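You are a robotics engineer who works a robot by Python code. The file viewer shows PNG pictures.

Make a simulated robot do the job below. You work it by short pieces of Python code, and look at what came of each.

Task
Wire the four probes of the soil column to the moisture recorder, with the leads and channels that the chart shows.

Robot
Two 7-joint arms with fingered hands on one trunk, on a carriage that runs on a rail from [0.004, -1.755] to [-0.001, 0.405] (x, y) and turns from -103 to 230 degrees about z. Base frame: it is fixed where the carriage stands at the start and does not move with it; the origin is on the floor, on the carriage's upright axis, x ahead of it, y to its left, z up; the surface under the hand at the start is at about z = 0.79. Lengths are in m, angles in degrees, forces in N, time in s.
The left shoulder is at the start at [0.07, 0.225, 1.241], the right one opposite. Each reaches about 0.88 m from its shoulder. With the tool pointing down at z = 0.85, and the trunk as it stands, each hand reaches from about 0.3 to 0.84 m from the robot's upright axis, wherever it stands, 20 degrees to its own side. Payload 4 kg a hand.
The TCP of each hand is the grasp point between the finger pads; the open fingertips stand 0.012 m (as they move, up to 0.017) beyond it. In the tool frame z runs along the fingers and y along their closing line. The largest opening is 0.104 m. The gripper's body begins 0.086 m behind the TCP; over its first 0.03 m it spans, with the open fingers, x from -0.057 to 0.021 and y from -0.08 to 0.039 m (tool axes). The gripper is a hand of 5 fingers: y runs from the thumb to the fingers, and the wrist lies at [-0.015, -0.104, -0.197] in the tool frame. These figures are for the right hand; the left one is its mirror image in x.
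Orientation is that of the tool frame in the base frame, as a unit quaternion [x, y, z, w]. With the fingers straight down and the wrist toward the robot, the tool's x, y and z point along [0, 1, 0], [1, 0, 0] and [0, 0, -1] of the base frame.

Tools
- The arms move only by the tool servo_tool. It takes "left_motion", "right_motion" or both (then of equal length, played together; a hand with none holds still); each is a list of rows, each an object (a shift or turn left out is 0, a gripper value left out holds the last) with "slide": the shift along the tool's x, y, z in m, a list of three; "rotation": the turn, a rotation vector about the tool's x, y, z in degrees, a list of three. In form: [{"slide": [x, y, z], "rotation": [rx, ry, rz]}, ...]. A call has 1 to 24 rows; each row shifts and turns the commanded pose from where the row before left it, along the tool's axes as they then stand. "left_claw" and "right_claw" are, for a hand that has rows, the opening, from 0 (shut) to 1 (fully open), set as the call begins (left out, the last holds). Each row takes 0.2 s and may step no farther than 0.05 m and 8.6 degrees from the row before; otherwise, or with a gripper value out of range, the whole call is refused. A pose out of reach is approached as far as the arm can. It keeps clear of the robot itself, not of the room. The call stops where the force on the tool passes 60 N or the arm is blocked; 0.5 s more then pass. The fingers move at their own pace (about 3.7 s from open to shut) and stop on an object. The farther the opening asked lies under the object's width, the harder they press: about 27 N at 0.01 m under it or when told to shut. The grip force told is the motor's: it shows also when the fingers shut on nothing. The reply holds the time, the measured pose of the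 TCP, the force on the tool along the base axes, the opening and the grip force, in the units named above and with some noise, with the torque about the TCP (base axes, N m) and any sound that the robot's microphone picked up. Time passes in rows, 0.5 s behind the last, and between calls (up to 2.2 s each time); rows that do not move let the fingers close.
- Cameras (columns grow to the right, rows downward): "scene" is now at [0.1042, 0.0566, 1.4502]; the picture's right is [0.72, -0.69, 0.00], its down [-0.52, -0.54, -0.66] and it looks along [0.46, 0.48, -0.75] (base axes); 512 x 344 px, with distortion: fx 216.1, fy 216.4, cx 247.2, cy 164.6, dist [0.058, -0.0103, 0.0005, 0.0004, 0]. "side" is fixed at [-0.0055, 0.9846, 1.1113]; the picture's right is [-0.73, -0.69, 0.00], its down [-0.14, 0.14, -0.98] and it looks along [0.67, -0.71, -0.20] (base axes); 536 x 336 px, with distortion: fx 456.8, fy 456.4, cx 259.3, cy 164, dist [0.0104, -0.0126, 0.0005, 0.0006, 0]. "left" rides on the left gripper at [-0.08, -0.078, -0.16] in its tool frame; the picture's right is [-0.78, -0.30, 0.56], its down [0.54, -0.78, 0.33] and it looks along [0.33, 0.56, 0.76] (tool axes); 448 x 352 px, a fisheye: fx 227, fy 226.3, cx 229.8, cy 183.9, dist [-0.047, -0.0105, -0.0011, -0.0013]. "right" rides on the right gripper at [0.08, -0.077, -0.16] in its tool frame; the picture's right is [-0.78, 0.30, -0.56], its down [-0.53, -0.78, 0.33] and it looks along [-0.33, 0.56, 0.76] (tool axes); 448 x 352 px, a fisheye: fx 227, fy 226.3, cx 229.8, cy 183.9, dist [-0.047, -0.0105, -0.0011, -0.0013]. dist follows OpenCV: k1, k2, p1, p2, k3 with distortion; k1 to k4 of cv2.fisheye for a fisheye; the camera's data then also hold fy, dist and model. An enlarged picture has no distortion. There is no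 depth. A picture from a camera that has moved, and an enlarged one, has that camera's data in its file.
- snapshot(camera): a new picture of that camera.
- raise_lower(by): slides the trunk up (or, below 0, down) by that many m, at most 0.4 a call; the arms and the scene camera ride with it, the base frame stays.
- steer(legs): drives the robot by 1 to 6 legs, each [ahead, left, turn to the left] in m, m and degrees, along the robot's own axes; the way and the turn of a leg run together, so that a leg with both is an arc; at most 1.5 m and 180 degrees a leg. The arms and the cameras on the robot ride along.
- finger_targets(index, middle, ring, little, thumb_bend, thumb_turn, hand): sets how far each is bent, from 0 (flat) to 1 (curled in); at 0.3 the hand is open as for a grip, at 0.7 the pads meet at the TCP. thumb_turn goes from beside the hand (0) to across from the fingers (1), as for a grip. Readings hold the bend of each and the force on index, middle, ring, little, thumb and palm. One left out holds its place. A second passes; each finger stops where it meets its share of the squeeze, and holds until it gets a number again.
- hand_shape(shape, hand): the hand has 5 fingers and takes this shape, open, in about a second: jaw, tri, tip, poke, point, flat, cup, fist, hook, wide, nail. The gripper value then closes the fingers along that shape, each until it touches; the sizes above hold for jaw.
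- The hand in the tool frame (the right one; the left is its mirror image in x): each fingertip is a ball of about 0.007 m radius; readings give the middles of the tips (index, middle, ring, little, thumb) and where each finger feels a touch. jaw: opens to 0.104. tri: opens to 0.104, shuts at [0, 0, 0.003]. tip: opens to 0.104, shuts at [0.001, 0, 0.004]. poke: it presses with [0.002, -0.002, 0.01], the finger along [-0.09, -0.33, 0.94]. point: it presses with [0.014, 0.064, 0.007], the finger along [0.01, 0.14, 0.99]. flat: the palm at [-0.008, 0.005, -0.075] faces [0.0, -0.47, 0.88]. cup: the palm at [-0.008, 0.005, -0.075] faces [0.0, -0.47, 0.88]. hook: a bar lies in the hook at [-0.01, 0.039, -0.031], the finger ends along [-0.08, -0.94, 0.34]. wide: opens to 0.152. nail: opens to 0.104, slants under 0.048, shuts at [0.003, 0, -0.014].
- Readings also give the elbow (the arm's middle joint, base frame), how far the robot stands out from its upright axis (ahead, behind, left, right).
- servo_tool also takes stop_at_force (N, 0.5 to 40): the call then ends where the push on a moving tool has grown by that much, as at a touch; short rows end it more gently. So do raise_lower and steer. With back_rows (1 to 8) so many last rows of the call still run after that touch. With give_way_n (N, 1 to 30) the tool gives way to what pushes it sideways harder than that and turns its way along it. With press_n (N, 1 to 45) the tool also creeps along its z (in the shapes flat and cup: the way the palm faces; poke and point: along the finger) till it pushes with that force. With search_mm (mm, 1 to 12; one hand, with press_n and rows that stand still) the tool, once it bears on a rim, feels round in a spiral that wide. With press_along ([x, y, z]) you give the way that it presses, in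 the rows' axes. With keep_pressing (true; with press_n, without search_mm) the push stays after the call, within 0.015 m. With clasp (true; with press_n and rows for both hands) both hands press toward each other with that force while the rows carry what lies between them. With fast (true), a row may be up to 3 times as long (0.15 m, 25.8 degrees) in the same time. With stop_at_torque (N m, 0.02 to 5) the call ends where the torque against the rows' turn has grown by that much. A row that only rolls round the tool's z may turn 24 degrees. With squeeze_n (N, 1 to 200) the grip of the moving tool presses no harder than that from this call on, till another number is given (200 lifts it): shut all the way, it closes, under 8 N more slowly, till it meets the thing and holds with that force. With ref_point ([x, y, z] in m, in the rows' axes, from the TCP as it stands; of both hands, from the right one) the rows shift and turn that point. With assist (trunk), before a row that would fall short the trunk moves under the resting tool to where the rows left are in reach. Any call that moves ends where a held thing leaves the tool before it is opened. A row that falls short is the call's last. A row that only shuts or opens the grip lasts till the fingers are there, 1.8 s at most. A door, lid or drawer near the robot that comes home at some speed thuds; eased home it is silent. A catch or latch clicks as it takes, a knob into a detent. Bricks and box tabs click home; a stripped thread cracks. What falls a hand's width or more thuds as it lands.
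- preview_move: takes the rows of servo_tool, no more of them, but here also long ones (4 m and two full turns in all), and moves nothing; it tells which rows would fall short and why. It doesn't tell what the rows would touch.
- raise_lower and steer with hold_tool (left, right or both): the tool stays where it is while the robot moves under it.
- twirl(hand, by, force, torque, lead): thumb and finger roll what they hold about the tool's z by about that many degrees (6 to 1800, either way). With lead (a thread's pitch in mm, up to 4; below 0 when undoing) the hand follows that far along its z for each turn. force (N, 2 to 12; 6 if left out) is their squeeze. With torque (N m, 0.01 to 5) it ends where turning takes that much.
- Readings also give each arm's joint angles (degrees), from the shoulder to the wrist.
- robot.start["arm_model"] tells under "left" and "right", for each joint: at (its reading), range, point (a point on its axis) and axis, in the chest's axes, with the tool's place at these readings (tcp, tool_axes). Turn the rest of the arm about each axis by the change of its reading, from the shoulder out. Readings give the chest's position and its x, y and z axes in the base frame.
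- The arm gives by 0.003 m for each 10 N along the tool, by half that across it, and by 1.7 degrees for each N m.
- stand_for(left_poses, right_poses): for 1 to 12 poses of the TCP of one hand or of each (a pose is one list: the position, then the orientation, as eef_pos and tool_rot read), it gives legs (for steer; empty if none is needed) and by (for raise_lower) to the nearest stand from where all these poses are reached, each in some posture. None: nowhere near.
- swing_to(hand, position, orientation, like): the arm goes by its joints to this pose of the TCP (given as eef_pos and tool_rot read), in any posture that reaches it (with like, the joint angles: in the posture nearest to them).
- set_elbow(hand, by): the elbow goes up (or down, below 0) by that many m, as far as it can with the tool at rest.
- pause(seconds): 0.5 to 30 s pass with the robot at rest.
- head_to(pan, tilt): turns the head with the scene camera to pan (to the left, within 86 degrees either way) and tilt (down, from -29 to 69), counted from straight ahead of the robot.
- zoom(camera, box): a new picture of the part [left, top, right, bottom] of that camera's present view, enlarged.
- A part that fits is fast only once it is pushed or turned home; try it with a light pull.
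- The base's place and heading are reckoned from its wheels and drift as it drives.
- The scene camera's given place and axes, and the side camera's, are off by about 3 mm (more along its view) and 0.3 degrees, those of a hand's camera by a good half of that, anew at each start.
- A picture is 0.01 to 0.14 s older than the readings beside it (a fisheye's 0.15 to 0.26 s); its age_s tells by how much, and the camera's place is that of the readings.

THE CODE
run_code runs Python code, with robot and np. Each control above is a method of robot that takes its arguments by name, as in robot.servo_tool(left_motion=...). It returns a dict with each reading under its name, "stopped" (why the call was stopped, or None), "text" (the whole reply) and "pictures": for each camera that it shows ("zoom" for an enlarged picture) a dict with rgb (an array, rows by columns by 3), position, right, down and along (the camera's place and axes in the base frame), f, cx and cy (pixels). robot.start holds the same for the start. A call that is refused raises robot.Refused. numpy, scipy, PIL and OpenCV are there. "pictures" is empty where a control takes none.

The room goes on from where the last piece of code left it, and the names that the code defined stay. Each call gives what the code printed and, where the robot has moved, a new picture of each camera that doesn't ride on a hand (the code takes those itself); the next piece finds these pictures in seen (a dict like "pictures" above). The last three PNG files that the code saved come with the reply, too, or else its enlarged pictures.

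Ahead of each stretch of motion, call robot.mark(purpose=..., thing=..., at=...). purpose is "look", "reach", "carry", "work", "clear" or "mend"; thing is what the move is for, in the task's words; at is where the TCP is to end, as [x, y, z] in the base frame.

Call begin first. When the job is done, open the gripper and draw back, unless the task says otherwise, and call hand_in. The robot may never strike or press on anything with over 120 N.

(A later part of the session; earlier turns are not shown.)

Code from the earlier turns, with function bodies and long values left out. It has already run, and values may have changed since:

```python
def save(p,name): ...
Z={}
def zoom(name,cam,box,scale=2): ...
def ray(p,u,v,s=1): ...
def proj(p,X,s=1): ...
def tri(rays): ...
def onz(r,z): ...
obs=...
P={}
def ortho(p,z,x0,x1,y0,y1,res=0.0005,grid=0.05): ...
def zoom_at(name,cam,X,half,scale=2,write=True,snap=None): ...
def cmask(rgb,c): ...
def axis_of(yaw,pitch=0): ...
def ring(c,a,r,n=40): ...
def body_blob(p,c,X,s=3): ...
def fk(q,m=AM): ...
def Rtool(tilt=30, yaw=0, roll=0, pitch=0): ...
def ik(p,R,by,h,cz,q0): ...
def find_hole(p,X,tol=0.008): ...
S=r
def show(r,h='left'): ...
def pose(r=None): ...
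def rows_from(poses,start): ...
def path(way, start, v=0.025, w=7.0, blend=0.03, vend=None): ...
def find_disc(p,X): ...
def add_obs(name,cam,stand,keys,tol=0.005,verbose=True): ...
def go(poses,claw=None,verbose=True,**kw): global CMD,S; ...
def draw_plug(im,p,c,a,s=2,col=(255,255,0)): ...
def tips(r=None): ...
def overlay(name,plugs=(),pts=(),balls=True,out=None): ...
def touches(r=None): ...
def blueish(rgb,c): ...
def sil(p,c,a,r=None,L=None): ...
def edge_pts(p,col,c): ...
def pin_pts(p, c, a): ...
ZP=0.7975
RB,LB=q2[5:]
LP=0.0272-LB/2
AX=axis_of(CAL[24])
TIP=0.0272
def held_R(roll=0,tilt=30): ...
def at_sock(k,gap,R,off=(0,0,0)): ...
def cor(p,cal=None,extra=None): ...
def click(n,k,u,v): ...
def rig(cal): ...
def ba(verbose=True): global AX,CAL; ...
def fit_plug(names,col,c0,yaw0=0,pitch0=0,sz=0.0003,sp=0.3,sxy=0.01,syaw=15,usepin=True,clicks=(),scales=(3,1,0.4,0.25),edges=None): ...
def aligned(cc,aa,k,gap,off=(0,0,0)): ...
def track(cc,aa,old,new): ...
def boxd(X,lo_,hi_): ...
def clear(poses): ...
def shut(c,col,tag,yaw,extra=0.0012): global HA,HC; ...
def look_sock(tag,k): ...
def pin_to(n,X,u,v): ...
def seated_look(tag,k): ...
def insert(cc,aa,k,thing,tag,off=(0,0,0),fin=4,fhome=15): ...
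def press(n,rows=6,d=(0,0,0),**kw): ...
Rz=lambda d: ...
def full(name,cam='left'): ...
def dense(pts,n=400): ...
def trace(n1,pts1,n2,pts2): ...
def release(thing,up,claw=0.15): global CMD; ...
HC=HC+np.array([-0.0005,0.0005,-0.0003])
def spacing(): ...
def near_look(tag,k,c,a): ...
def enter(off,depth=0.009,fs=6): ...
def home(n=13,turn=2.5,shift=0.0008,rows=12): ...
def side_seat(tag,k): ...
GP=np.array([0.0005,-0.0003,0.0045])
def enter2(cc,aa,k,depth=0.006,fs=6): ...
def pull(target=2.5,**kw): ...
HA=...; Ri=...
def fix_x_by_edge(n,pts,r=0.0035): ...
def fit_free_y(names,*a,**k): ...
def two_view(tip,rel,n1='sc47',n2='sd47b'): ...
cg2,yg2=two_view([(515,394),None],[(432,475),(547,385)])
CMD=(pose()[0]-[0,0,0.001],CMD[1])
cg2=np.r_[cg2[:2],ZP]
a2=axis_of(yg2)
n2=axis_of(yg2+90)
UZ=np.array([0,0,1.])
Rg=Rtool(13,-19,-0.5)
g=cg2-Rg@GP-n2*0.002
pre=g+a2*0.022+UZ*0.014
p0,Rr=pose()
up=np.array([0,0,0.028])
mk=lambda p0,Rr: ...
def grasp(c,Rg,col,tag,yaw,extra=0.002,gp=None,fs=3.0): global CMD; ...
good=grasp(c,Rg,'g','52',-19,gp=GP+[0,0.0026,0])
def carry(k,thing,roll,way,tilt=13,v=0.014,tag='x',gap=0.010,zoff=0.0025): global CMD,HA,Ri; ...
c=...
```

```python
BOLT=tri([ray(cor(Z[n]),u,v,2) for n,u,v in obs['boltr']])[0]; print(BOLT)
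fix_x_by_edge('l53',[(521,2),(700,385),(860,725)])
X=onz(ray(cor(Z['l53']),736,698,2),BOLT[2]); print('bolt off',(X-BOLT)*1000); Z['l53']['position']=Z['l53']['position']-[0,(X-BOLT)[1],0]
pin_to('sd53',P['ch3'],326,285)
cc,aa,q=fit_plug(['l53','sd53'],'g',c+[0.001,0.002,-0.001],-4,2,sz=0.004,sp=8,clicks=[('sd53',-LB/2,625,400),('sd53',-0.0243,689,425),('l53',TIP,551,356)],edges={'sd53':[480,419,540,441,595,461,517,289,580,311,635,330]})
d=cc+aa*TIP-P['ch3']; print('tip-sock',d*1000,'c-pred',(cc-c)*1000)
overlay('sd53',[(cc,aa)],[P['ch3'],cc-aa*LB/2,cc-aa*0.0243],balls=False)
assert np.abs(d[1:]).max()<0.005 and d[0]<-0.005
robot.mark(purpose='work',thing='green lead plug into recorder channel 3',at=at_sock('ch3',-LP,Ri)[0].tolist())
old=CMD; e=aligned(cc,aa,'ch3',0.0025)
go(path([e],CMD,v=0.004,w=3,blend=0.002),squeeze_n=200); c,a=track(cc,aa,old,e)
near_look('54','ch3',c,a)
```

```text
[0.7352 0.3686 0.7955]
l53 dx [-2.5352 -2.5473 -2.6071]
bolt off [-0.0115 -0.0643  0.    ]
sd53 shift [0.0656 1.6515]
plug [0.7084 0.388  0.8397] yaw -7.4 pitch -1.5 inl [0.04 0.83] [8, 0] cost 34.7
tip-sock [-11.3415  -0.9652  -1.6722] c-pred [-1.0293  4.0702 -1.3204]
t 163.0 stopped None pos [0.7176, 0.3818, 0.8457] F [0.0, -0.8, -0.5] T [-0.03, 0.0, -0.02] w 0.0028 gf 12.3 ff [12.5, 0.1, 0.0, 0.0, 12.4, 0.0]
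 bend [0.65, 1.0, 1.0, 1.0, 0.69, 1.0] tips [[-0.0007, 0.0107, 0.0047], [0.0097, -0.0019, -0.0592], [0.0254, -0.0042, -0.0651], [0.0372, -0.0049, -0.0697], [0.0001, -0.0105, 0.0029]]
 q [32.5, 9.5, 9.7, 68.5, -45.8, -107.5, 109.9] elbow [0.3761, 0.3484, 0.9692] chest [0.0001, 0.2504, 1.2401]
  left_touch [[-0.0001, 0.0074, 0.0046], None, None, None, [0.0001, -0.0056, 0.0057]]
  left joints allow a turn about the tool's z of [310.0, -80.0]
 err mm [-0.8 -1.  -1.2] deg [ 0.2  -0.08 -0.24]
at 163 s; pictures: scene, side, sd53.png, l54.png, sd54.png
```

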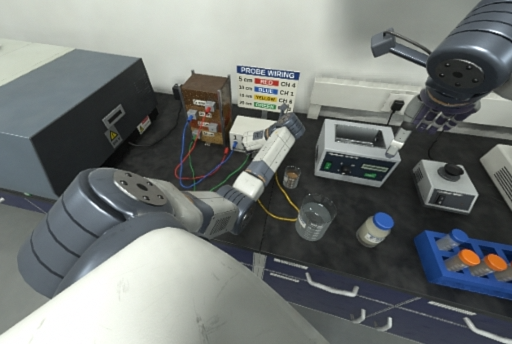

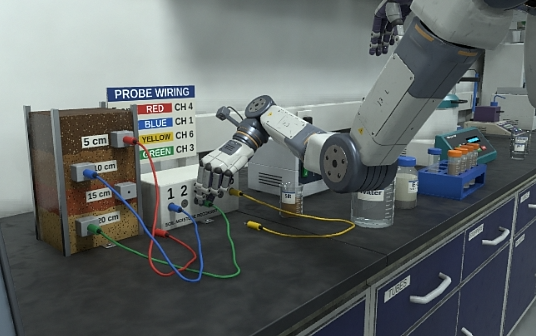

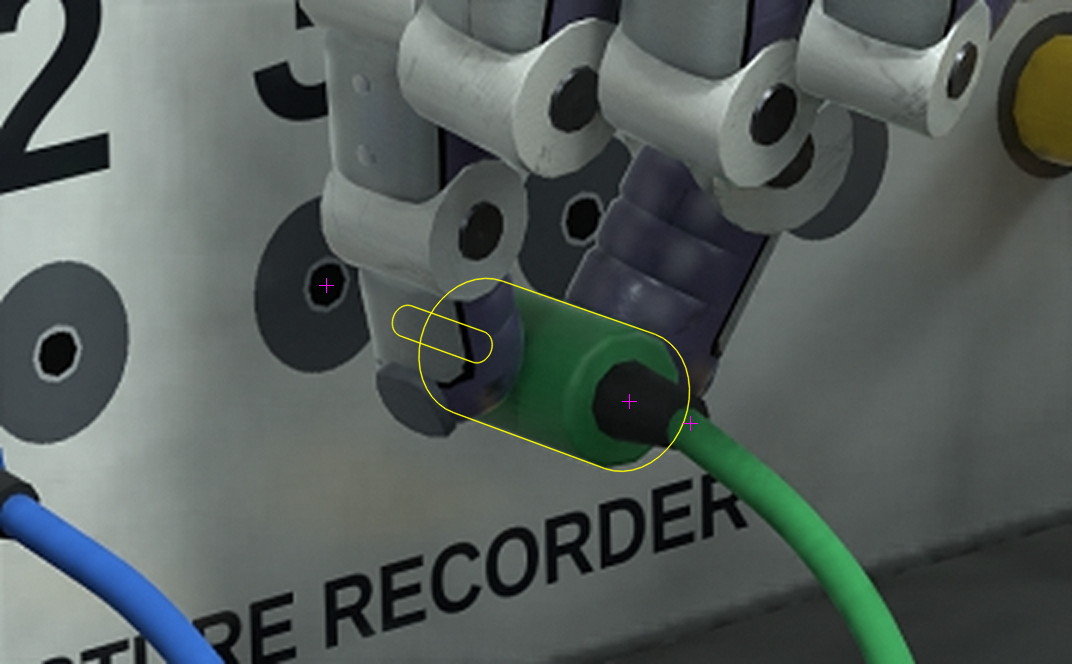

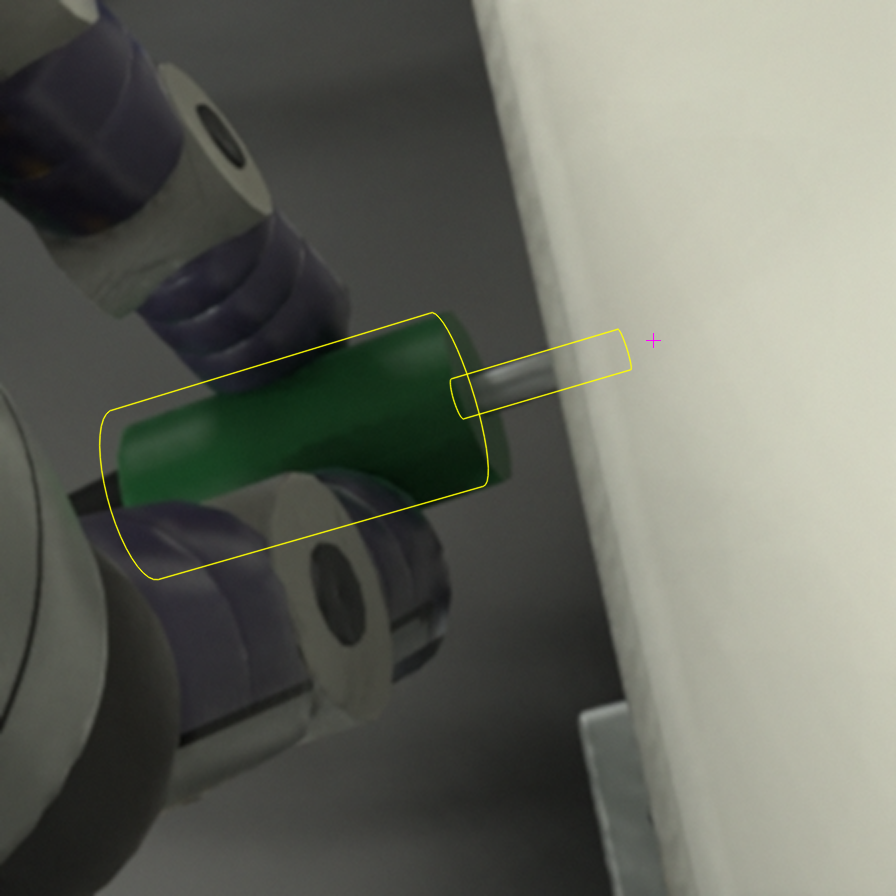

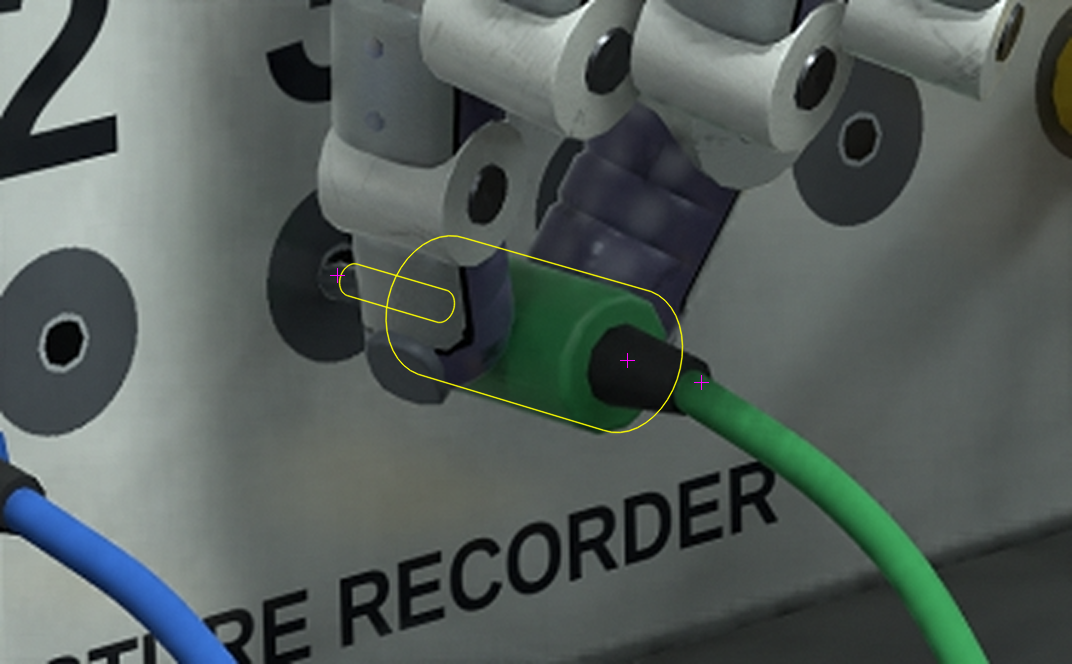

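```python
fix_x_by_edge('l54',[(473,2),(556,380),(624,695)])
pin_to('sd54',P['ch2'],63.5,342)
cc,aa,q=fit_plug(['l54','sd54'],'g',c,0,0.5,sz=0.004,sp=8,usepin=False,clicks=[('sd54',-LB/2,620,365),('sd54',-0.0243,693,387),('sd54',TIP-0.0005,336,278)],edges={'sd54':[462,389,520,408,590,431,512,250,580,271,635,288],'l54':[128,426,200,401,400,330,440,315,440,502,500,483,119,460]})
d=cc+aa*TIP-P['ch3']; print('tip-sock',d*1000)
overlay('l54',[(cc,aa)],[P['ch3']],balls=False); overlay('sd54',[(cc,aa)],[P['ch3'],cc-aa*LB/2,cc-aa*0.0243],balls=False)
```

```text
l54 dx [-0.0816 -0.1554 -0.147 ]
sd54 shift [ 5.2324 -4.2303]
plug [0.7187 0.385  0.8398] yaw 2.0 pitch 1.4 inl [0.71 1.  ] [0, 0] cost 39.9
tip-sock [-0.7584  0.4522 -0.2125]
at 163 s; pictures: l54.png, sd54.png
```

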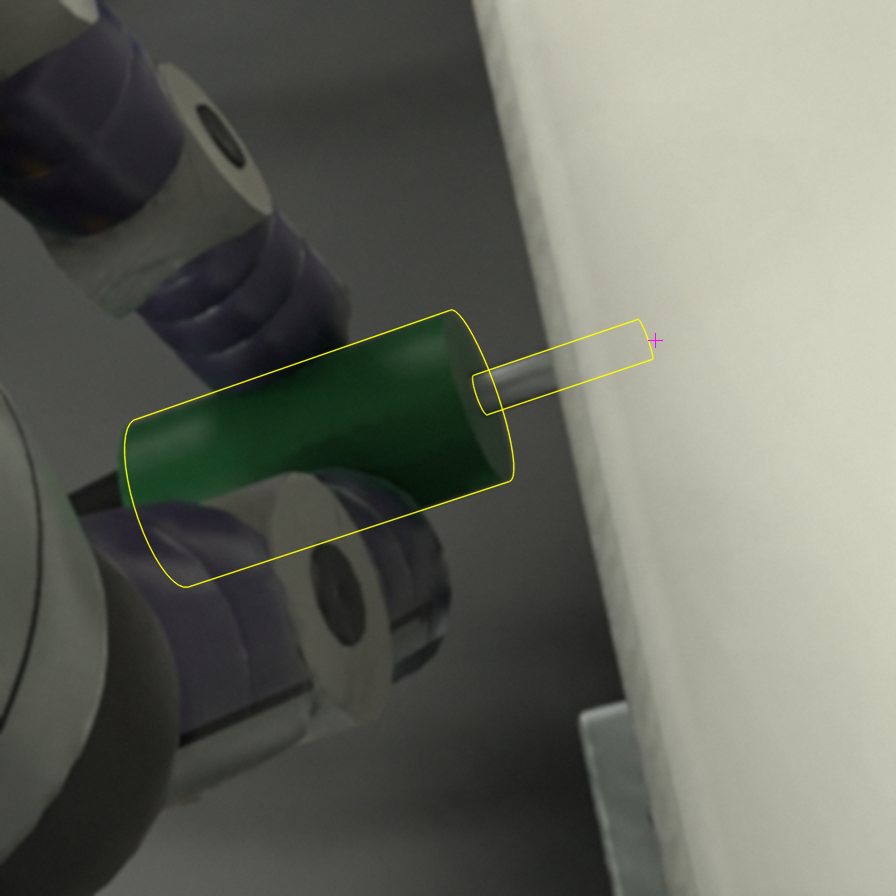

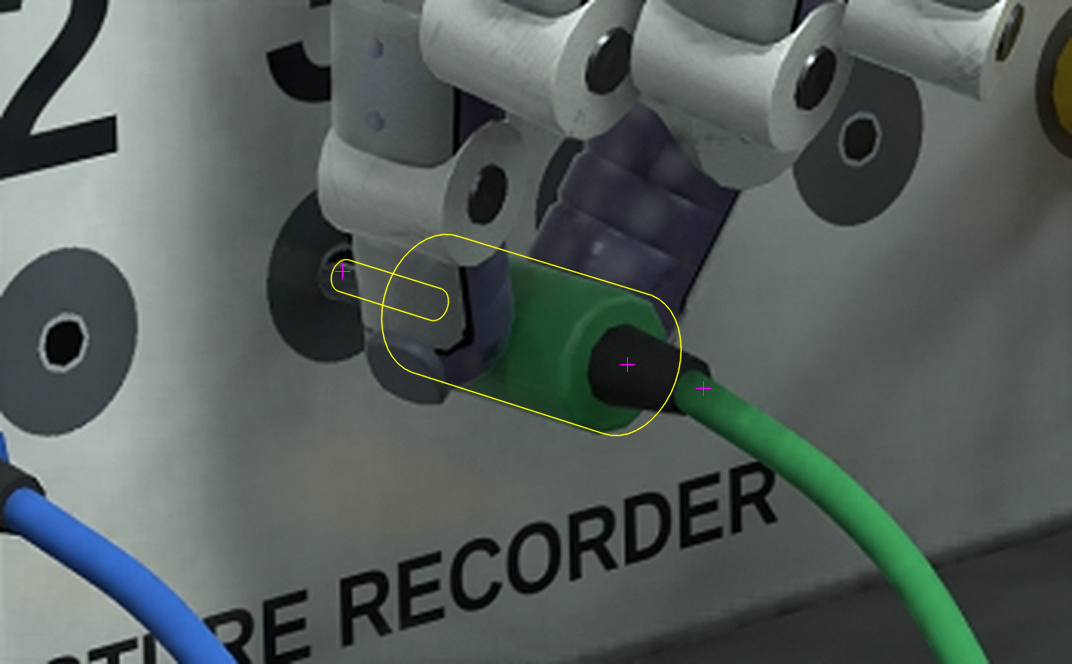

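```python
print(pose(), CMD)
```

```text
(array([0.7176, 0.3818, 0.8457]), array([[-0.959 , -0.1638,  0.2311],
       [-0.1244,  0.9765,  0.1759],
       [-0.2545,  0.1399, -0.9569]])) (array([0.7184, 0.3828, 0.8469]), array([[-0.9589, -0.1677,  0.2289],
       [-0.1293,  0.9763,  0.1735],
       [-0.2526,  0.1367, -0.9579]]))
at 163 s; pictures: none, as the robot has not moved
```

```python
near_look('g9','ch3',cc,aa)
print(HC,HA,LP)
```

```text
[ 0.0012 -0.0008  0.005 ] [-0.9737 -0.0256  0.2266] 0.01352721486268215
at 163 s; pictures: lg9.png, sdg9.png
```

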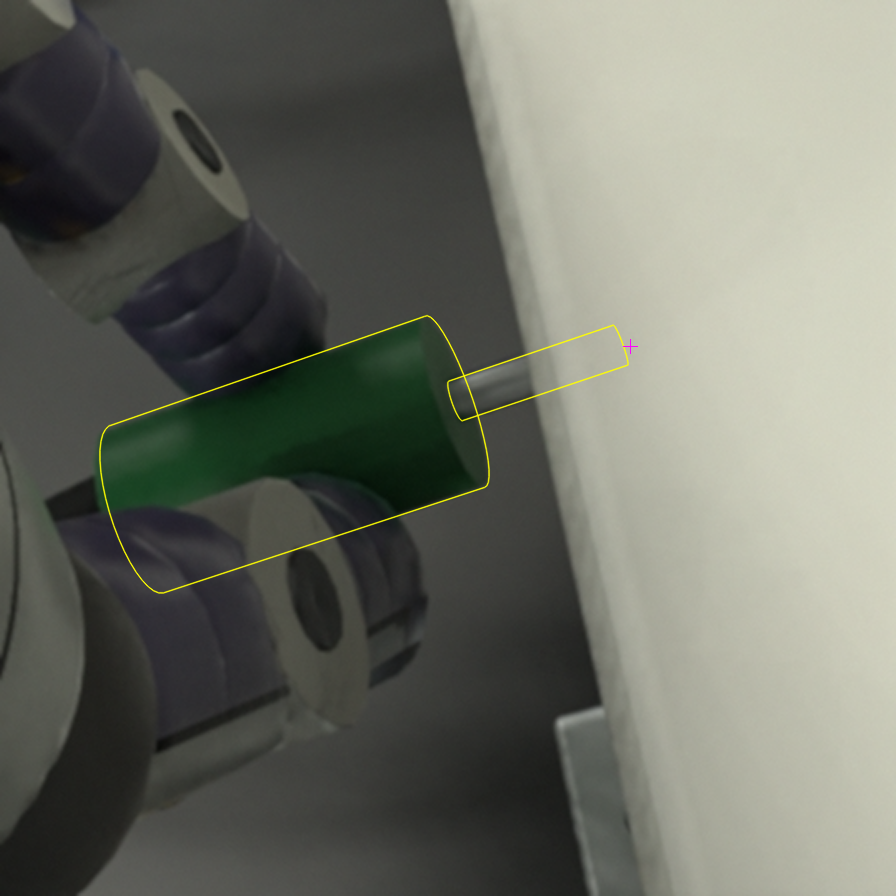

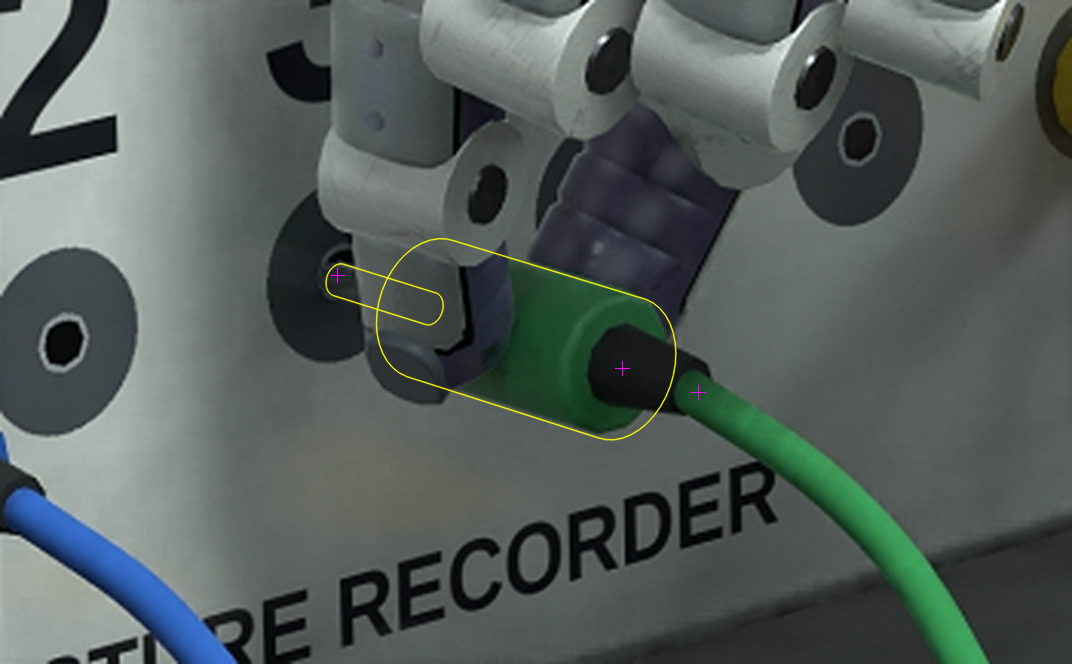

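```python
ok=enter((0,-0.0006,0.0004),depth=0.007)
if ok:
    home(n=16,rows=15,turn=1.0,shift=0.0006)
side_seat('g10','ch3')
```

```text
t 164.5 stopped None pos [0.7236, 0.3835, 0.848] F [-4.6, -0.4, -0.3] T [0.02, 0.06, -0.01] w 0.0019 gf 27.0 ff [18.8, 0.0, 0.0, 0.0, 19.1, 0.0]
 bend [0.65, 1.0, 1.0, 1.0, 0.7, 1.0] tips [[-0.0007, 0.0107, 0.0047], [0.0097, -0.0019, -0.0592], [0.0254, -0.0042, -0.0651], [0.0372, -0.0049, -0.0697], [0.002, -0.0104, 0.003]]
 q [33.7, 9.8, 9.8, 66.7, -45.7, -106.9, 110.1] elbow [0.3833, 0.3478, 0.9716] chest [-0.0019, 0.2499, 1.2405]
  left_touch [[-0.0001, 0.0082, 0.006], None, None, None, [0.0014, -0.0062, 0.0051]]
  left joints allow a turn about the tool's z of [310.0, -80.0]
 err mm [-1.8  1.3  0.7] deg [ 0.18  0.04 -0.24]
moved [6.  1.7 2.3]
t 167.9 stopped None pos [0.7419, 0.3811, 0.8529] F [-11.6, -1.5, 7.1] T [0.02, 0.04, 0.04] w 0.0027 gf 5.0 ff [13.4, 0.0, 0.0, 0.1, 8.1, 0.0]
 bend [0.7, 0.96, 0.97, 0.98, 0.72, 1.0] tips [[-0.0009, 0.0068, 0.0028], [0.0095, -0.0032, -0.0504], [0.0245, -0.0055, -0.0591], [0.0358, -0.0079, -0.0648], [0.003, -0.0039, 0.0009]]
 q [38.2, 10.5, 10.0, 59.6, -46.1, -105.5, 112.3] elbow [0.3992, 0.3415, 0.9918] chest [-0.0035, 0.2503, 1.2406]
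  left_mean force [-7.33, -1.34, 7.02]
  left_touch [[-0.003, 0.0049, 0.0051], None, None, None, [0.0025, -0.0005, 0.0054]]
  right_mean force [-0.06, 0.03, 0.13]
  left joints allow a turn about the tool's z of [300.0, -60.0]
 err mm [16.5 -0.5  5.7] deg [ 0.49 -0.03  0.19]
moved [18.3 -2.4  4.9]
at 168 s; pictures: scene, side, sdg10.png
```

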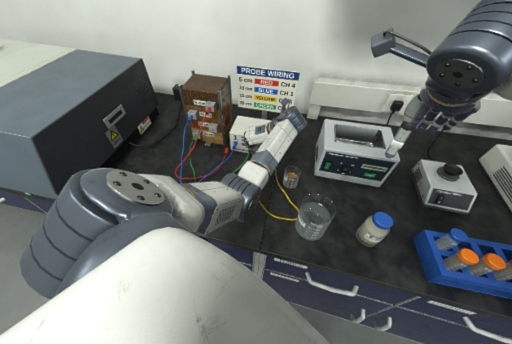

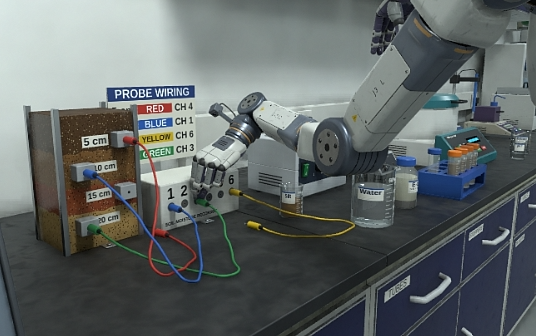

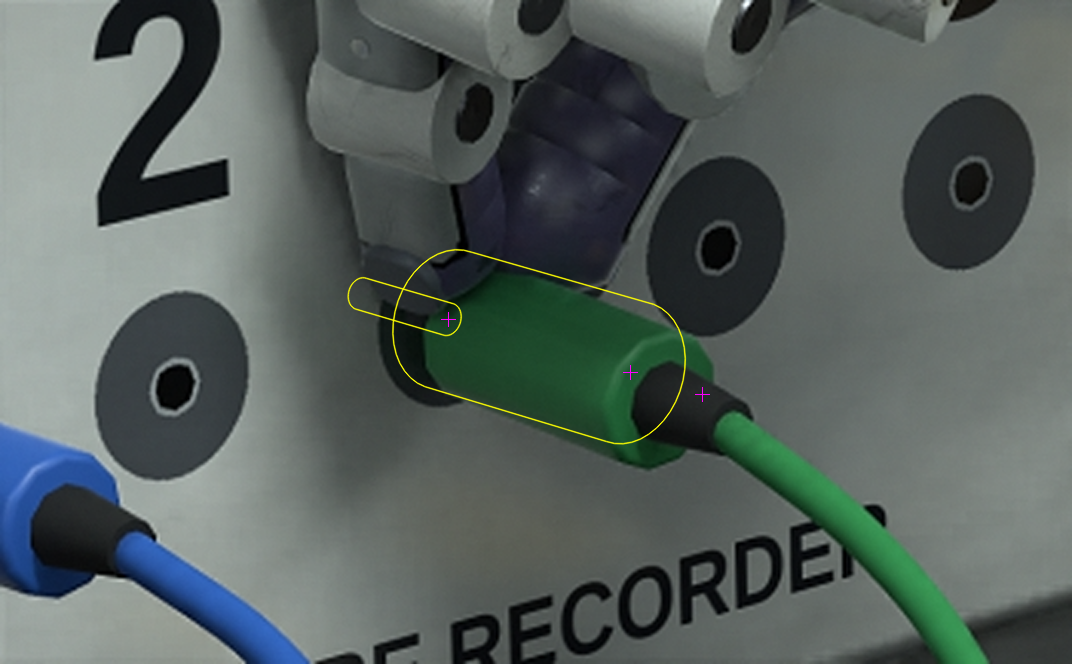

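```python
p0,Rr=pose(); CMD=(p0,Rr)
Rg=Rtool(13,0,6)
cs=P['ch3']-AX*(LB/2+0.0045)
g=cs-Rg@GP
print(g,p0)
robot.mark(purpose='mend',thing='green plug in channel 3',at=g.tolist())
ps=[(p0+[-0.001,0,0.002],Rr),(p0+[-0.003,0,0.004],Rr)]
ps+=path([(np.r_[g[:2],p0[2]+0.004],Rg)],ps[-1],v=0.004,w=3,blend=0.002)
go(ps,claw=0.18,squeeze_n=12)
side_seat('g11','ch3'); zoom_at('lg11','left',cs,42); overlay('lg11',[(cs,AX)],[P['ch3']])
```

```text
[0.728  0.3852 0.8452] [0.7419 0.3811 0.8529]
t 169.8 stopped None pos [0.7323, 0.3863, 0.8527] F [0.5, 0.2, -0.4] T [-0.02, 0.02, 0.01] w 0.0207 gf 0.0 ff [0.0, 0.1, 0.0, 0.1, 0.0, 0.0]
 bend [0.62, 0.93, 0.95, 0.96, 0.61, 1.0] tips [[0.0004, 0.0171, 0.0042], [0.0078, -0.0038, -0.0472], [0.0252, -0.0072, -0.0544], [0.0368, -0.0078, -0.0623], [-0.0013, -0.0183, 0.0034]]
 q [30.6, 11.4, 10.3, 73.2, -41.2, -103.0, 100.3] elbow [0.3755, 0.3609, 0.9644] chest [-0.0007, 0.251, 1.2401]
  left joints allow a turn about the tool's z of [290.0, -90.0]
 err mm [ 4.3  1.1 -4.2] deg [-0.28 -0.19 -0.63]
at 170 s; pictures: scene, side, sdg11.png, lg11.png
```

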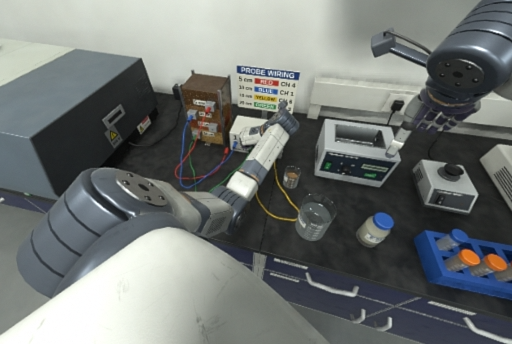

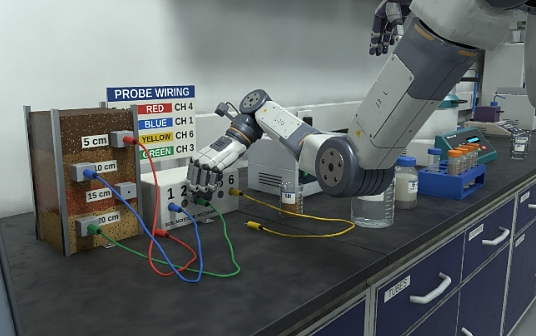

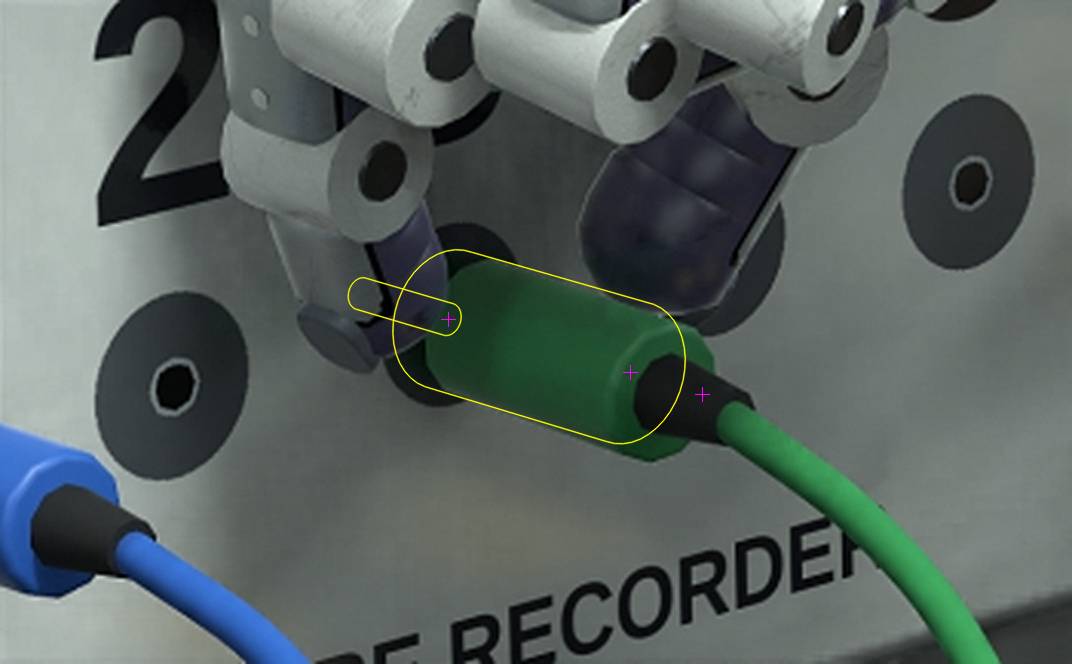

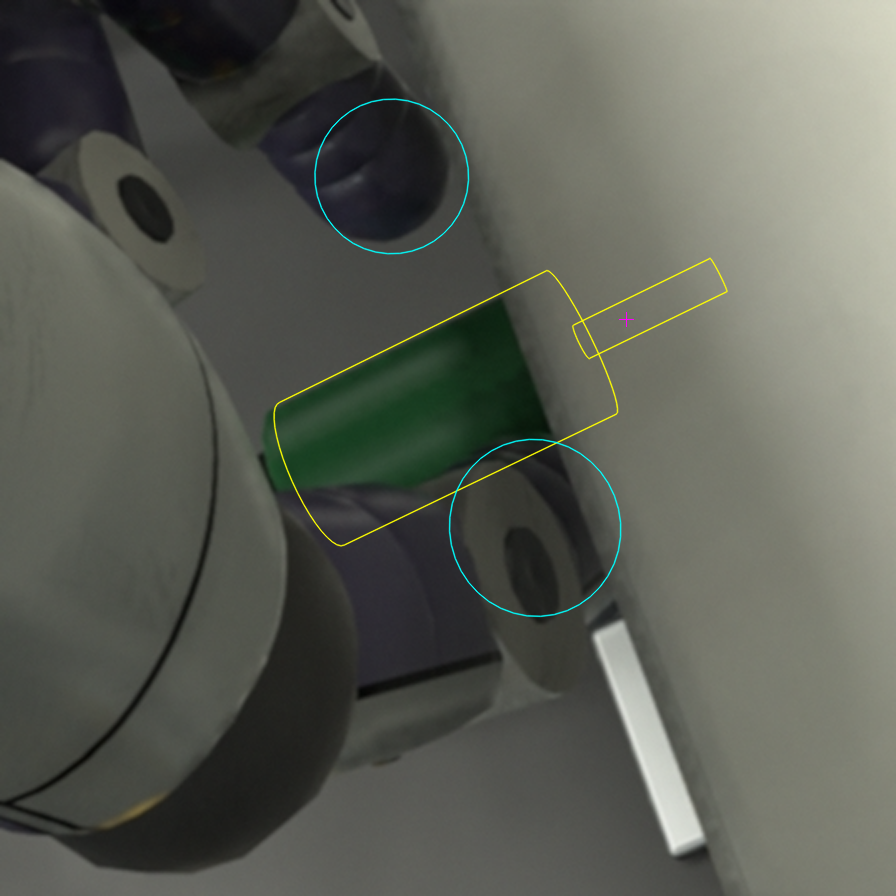

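```python
CMD=pose()
g2=g+np.array([-0.0018,-0.0002,-0.0018])
go(path([(g2,Rg)],CMD,v=0.004,w=3,blend=0.002))
print(tips())
go([CMD]*5,claw=0.0,squeeze_n=200)
print(tips(),touches())
side_seat('g12','ch3')
```

```text
t 171.0 stopped None pos [0.7269, 0.3838, 0.8414] F [0.1, -0.3, -1.1] T [0.0, 0.02, 0.0] w 0.0183 gf 0.0 ff [0.0, 0.0, 0.0, 0.1, 0.0, 0.0]
 bend [0.62, 0.93, 0.95, 0.96, 0.63, 1.0] tips [[0.0004, 0.0171, 0.0042], [0.0078, -0.0038, -0.0472], [0.0252, -0.0072, -0.0544], [0.0368, -0.0078, -0.0623], [-0.0006, -0.0166, 0.0032]]
 q [29.9, 10.7, 10.4, 72.6, -41.4, -102.8, 101.4] elbow [0.3688, 0.3641, 0.9592] chest [-0.0007, 0.251, 1.2401]
  left joints allow a turn about the tool's z of [300.0, -90.0]
 err mm [ 0.7 -1.2 -2. ] deg [-0.47  0.35  0.07]
[[0.7274 0.4012 0.8389]
 [0.7282 0.3676 0.8368]]
t 173.5 stopped None pos [0.727, 0.3839, 0.841] F [-1.5, 0.4, 0.0] T [-0.03, 0.0, 0.01] w 0.0077 gf 26.7 ff [25.2, 0.0, 0.0, 0.1, 24.5, 0.0]
 bend [0.68, 1.0, 1.0, 1.0, 0.66, 1.0] tips [[-0.0003, 0.0088, 0.0035], [0.008, -0.002, -0.0591], [0.0251, -0.0054, -0.0649], [0.0369, -0.0057, -0.0699], [0.0004, -0.0118, 0.0024]]
 q [29.9, 10.7, 10.5, 72.6, -41.4, -102.8, 101.4] elbow [0.3688, 0.3641, 0.9592] chest [-0.0004, 0.251, 1.24]
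  left_mean force [-0.68, -0.13, 0.09]
  left_touch [[-0.0006, 0.0061, 0.0017], None, None, None, [-0.0007, -0.0066, 0.0011]]
  right_mean force [-0.14, -0.12, 0.27]
  left joints allow a turn about the tool's z of [300.0, -90.0]
 err mm [ 0.8 -1.1 -2.4] deg [-0.48  0.35  0.19]
[[0.728  0.393  0.8385]
 [0.7272 0.3724 0.8374]] [array([0.7279, 0.3901, 0.8401]), array([0.7279, 0.3774, 0.8394])]
at 174 s; pictures: scene, side, sdg12.png
```

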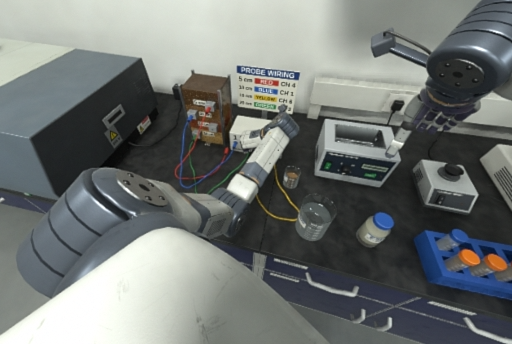

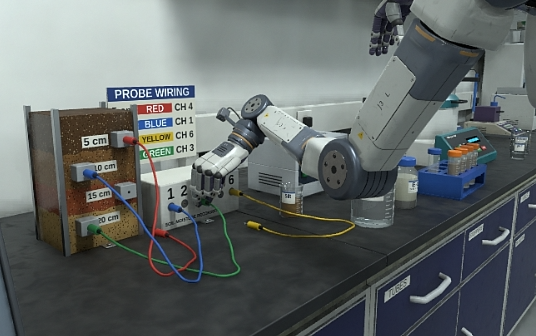

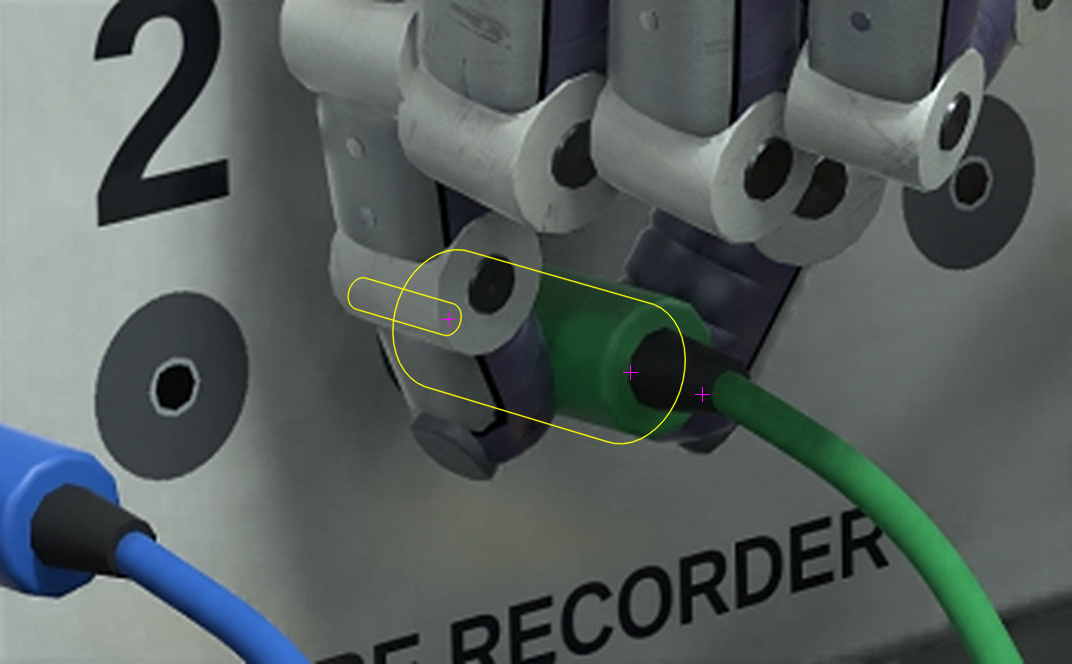

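```python
robot.mark(purpose='work',thing='green plug into channel 3',at=(pose()[0]+AX*0.0045).tolist())
def home2(n=16,rows=12,d=(0,0,0),turn=0):
    st=pose()[0]; p0,Rr=CMD
    ps=[(p0+np.array(d)*min(1,i/4),Rz(turn*min(1,i/4))@Rr) for i in range(1,rows+1)]
    go(ps,press_n=n,press_along=(ps[2][1].T@AX).tolist()); print('moved',(pose()[0]-st)*1000)
home2(16,11,(0,0,-0.0016))
print(touches())
side_seat('g13','ch3')
```

```text
t 175.9 stopped None pos [0.7286, 0.3859, 0.8408] F [-15.0, -0.1, -0.9] T [-0.01, 0.0, 0.09] w 0.0071 gf 27.0 ff [25.0, 0.0, 0.0, 0.0, 25.5, 0.0]
 bend [0.68, 1.0, 1.0, 1.0, 0.66, 1.0] tips [[-0.0015, 0.0093, 0.004], [0.008, -0.002, -0.0591], [0.0249, -0.0035, -0.0661], [0.0369, -0.0057, -0.0699], [0.0038, -0.0114, 0.0022]]
 q [31.0, 10.9, 10.5, 70.3, -41.5, -102.3, 102.0] elbow [0.3757, 0.3577, 0.9661] chest [-0.0034, 0.2496, 1.2405]
  left_mean force [-14.25, -0.22, 0.2]
  left_touch [[-0.0017, 0.0077, 0.0024], None, None, None, [0.0027, -0.007, 0.001]]
  right_mean force [0.34, -0.05, -0.12]
  left joints allow a turn about the tool's z of [290.0, -80.0]
 err mm [ 2.4  0.9 -1. ] deg [-0.39  0.45  0.43]
moved [ 1.6  2.  -0.2]
[array([0.7307, 0.3938, 0.8396]), array([0.7262, 0.3791, 0.8386])]
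at 176 s; pictures: scene, side, sdg13.png
```

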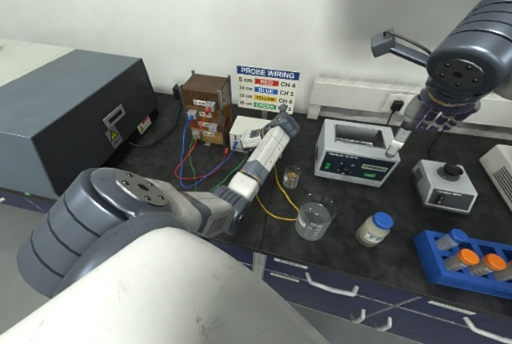

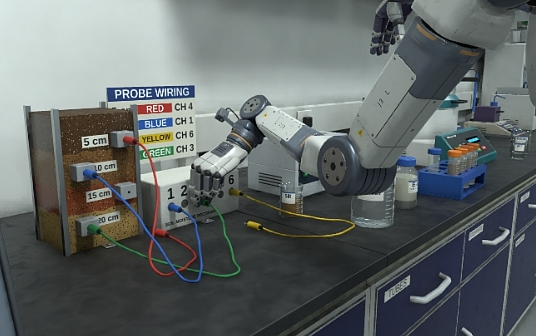

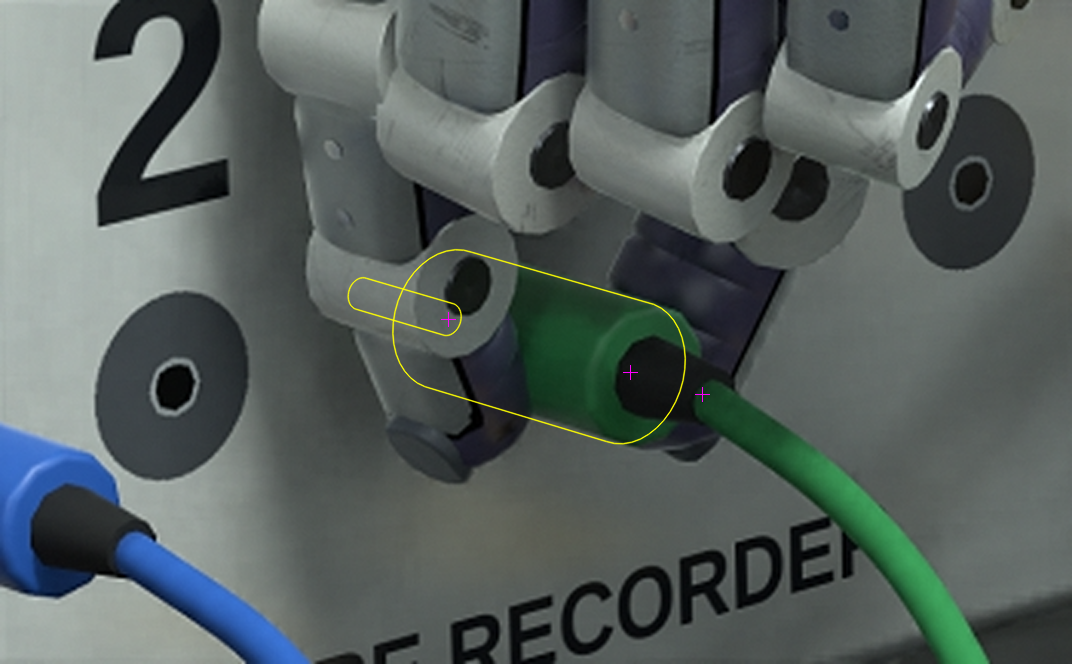

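```python
cs=P['ch3']-AX*(LB/2+0.004)
near_look('g14','ch3',cs,AX)
cc,aa,q=fit_plug(['lg14','sdg14'],'green',cs,-2,0,sz=0.002,sp=4,sxy=0.004,syaw=6,usepin=False)
print((cc+aa*LB/2-P['ch3'])*1000,(cc+aa*TIP-P['ch3'])*1000)
near_look('g14','ch3',cc,aa)
```

```text
Traceback (most recent call last):
  File "code91", line 3, in <module>
    cc,aa,q=fit_plug(['lg14','sdg14'],'green',cs,-2,0,sz=0.002,sp=4,sxy=0.004,syaw=6,usepin=False)
            ~~~~~~~~^^^^^^^^^^^^^^^^^^^^^^^^^^^^^^^^^^^^^^^^^^^^^^^^^^^^^^^^^^^^^^^^^^^^^^^^^^^^^^
  File "code21", line 27, in fit_plug
    E=[(np.array(edges[n],float).reshape(-1,2)+.5)/2-.5 if edges and n in edges else edge_pts(p,col,c0) for n,p in zip(names,V)]
                                                                                     ~~~~~~~~^^^^^^^^^^
  File "code18", line 12, in edge_pts
    v=cv2.GaussianBlur(blueish(p['rgb'],col),(0,0),0.8); s=2; v=cv2.resize(v,None,fx=s,fy=s,interpolation=cv2.INTER_CUBIC)
                       ~~~~~~~^^^^^^^^^^^^^^
  File "code18", line 5, in blueish
    return {'b':(B_-R_)/s,'g':(G_-R_)/s,'r':(R_-G_)/s,'y':((R_+G_)/2-B_)/s}[c]
           ~~~~~~~~~~~~~~~~~~~~~~~~~~~~~~~~~~~~~~~~~~~~~~~~~~~~~~~~~~~~~~~~^^^
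KeyError: 'green'
at 176 s; pictures: lg14.png, sdg14.png
```

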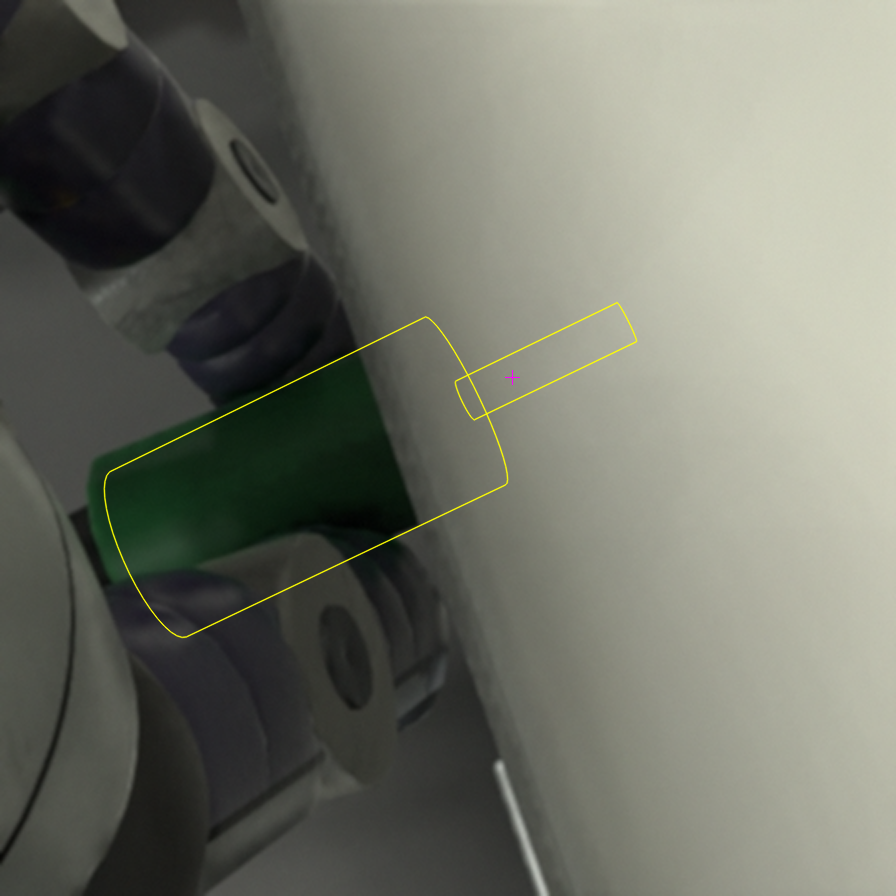

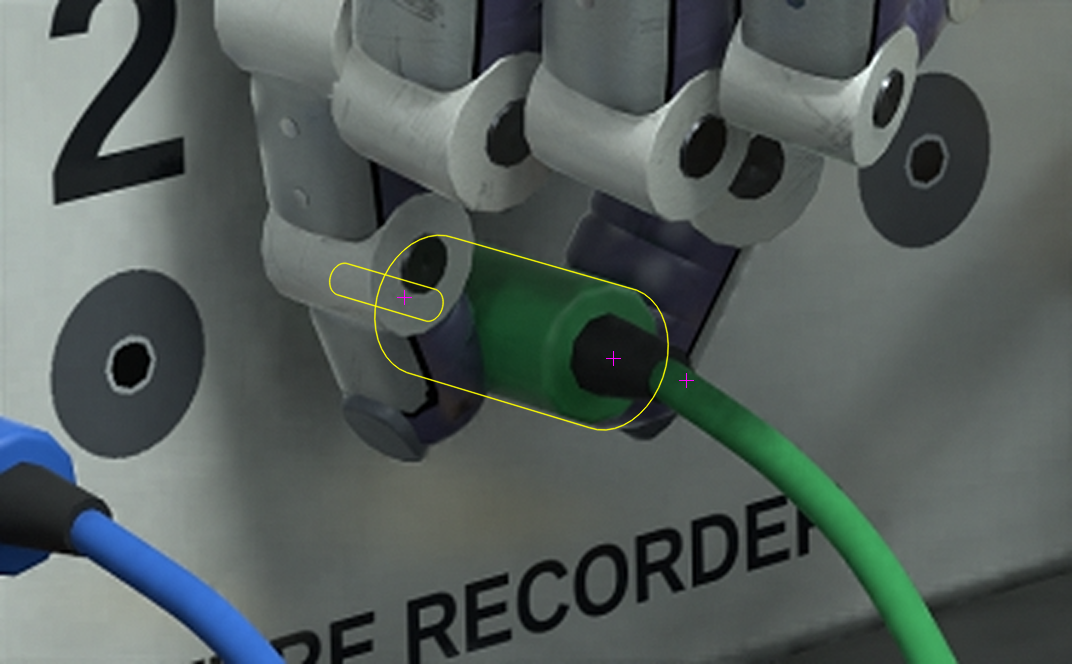

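```python
cc,aa,q=fit_plug(['lg14','sdg14'],'g',cs,-2,0,sz=0.002,sp=4,sxy=0.004,syaw=6,usepin=False,clicks=[('sdg14',-LB/2,603,355),('sdg14',-0.0243,670,376)])
print((cc+aa*LB/2-P['ch3'])*1000,(cc+aa*TIP-P['ch3'])*1000, AX)
overlay('lg14',[(cc,aa)],[P['ch3']],balls=False); overlay('sdg14',[(cc,aa)],[P['ch3']],balls=False)
```

```text
plug [0.7281 0.3856 0.8419] yaw -5.4 pitch 0.6 inl [0.14 0.11] [0, 0] cost 22.7
[-4.9206 -1.2057  1.3647] [ 8.5451 -2.4878  1.4954] [1.     0.0063 0.    ]
at 176 s; pictures: lg14.png, sdg14.png
```

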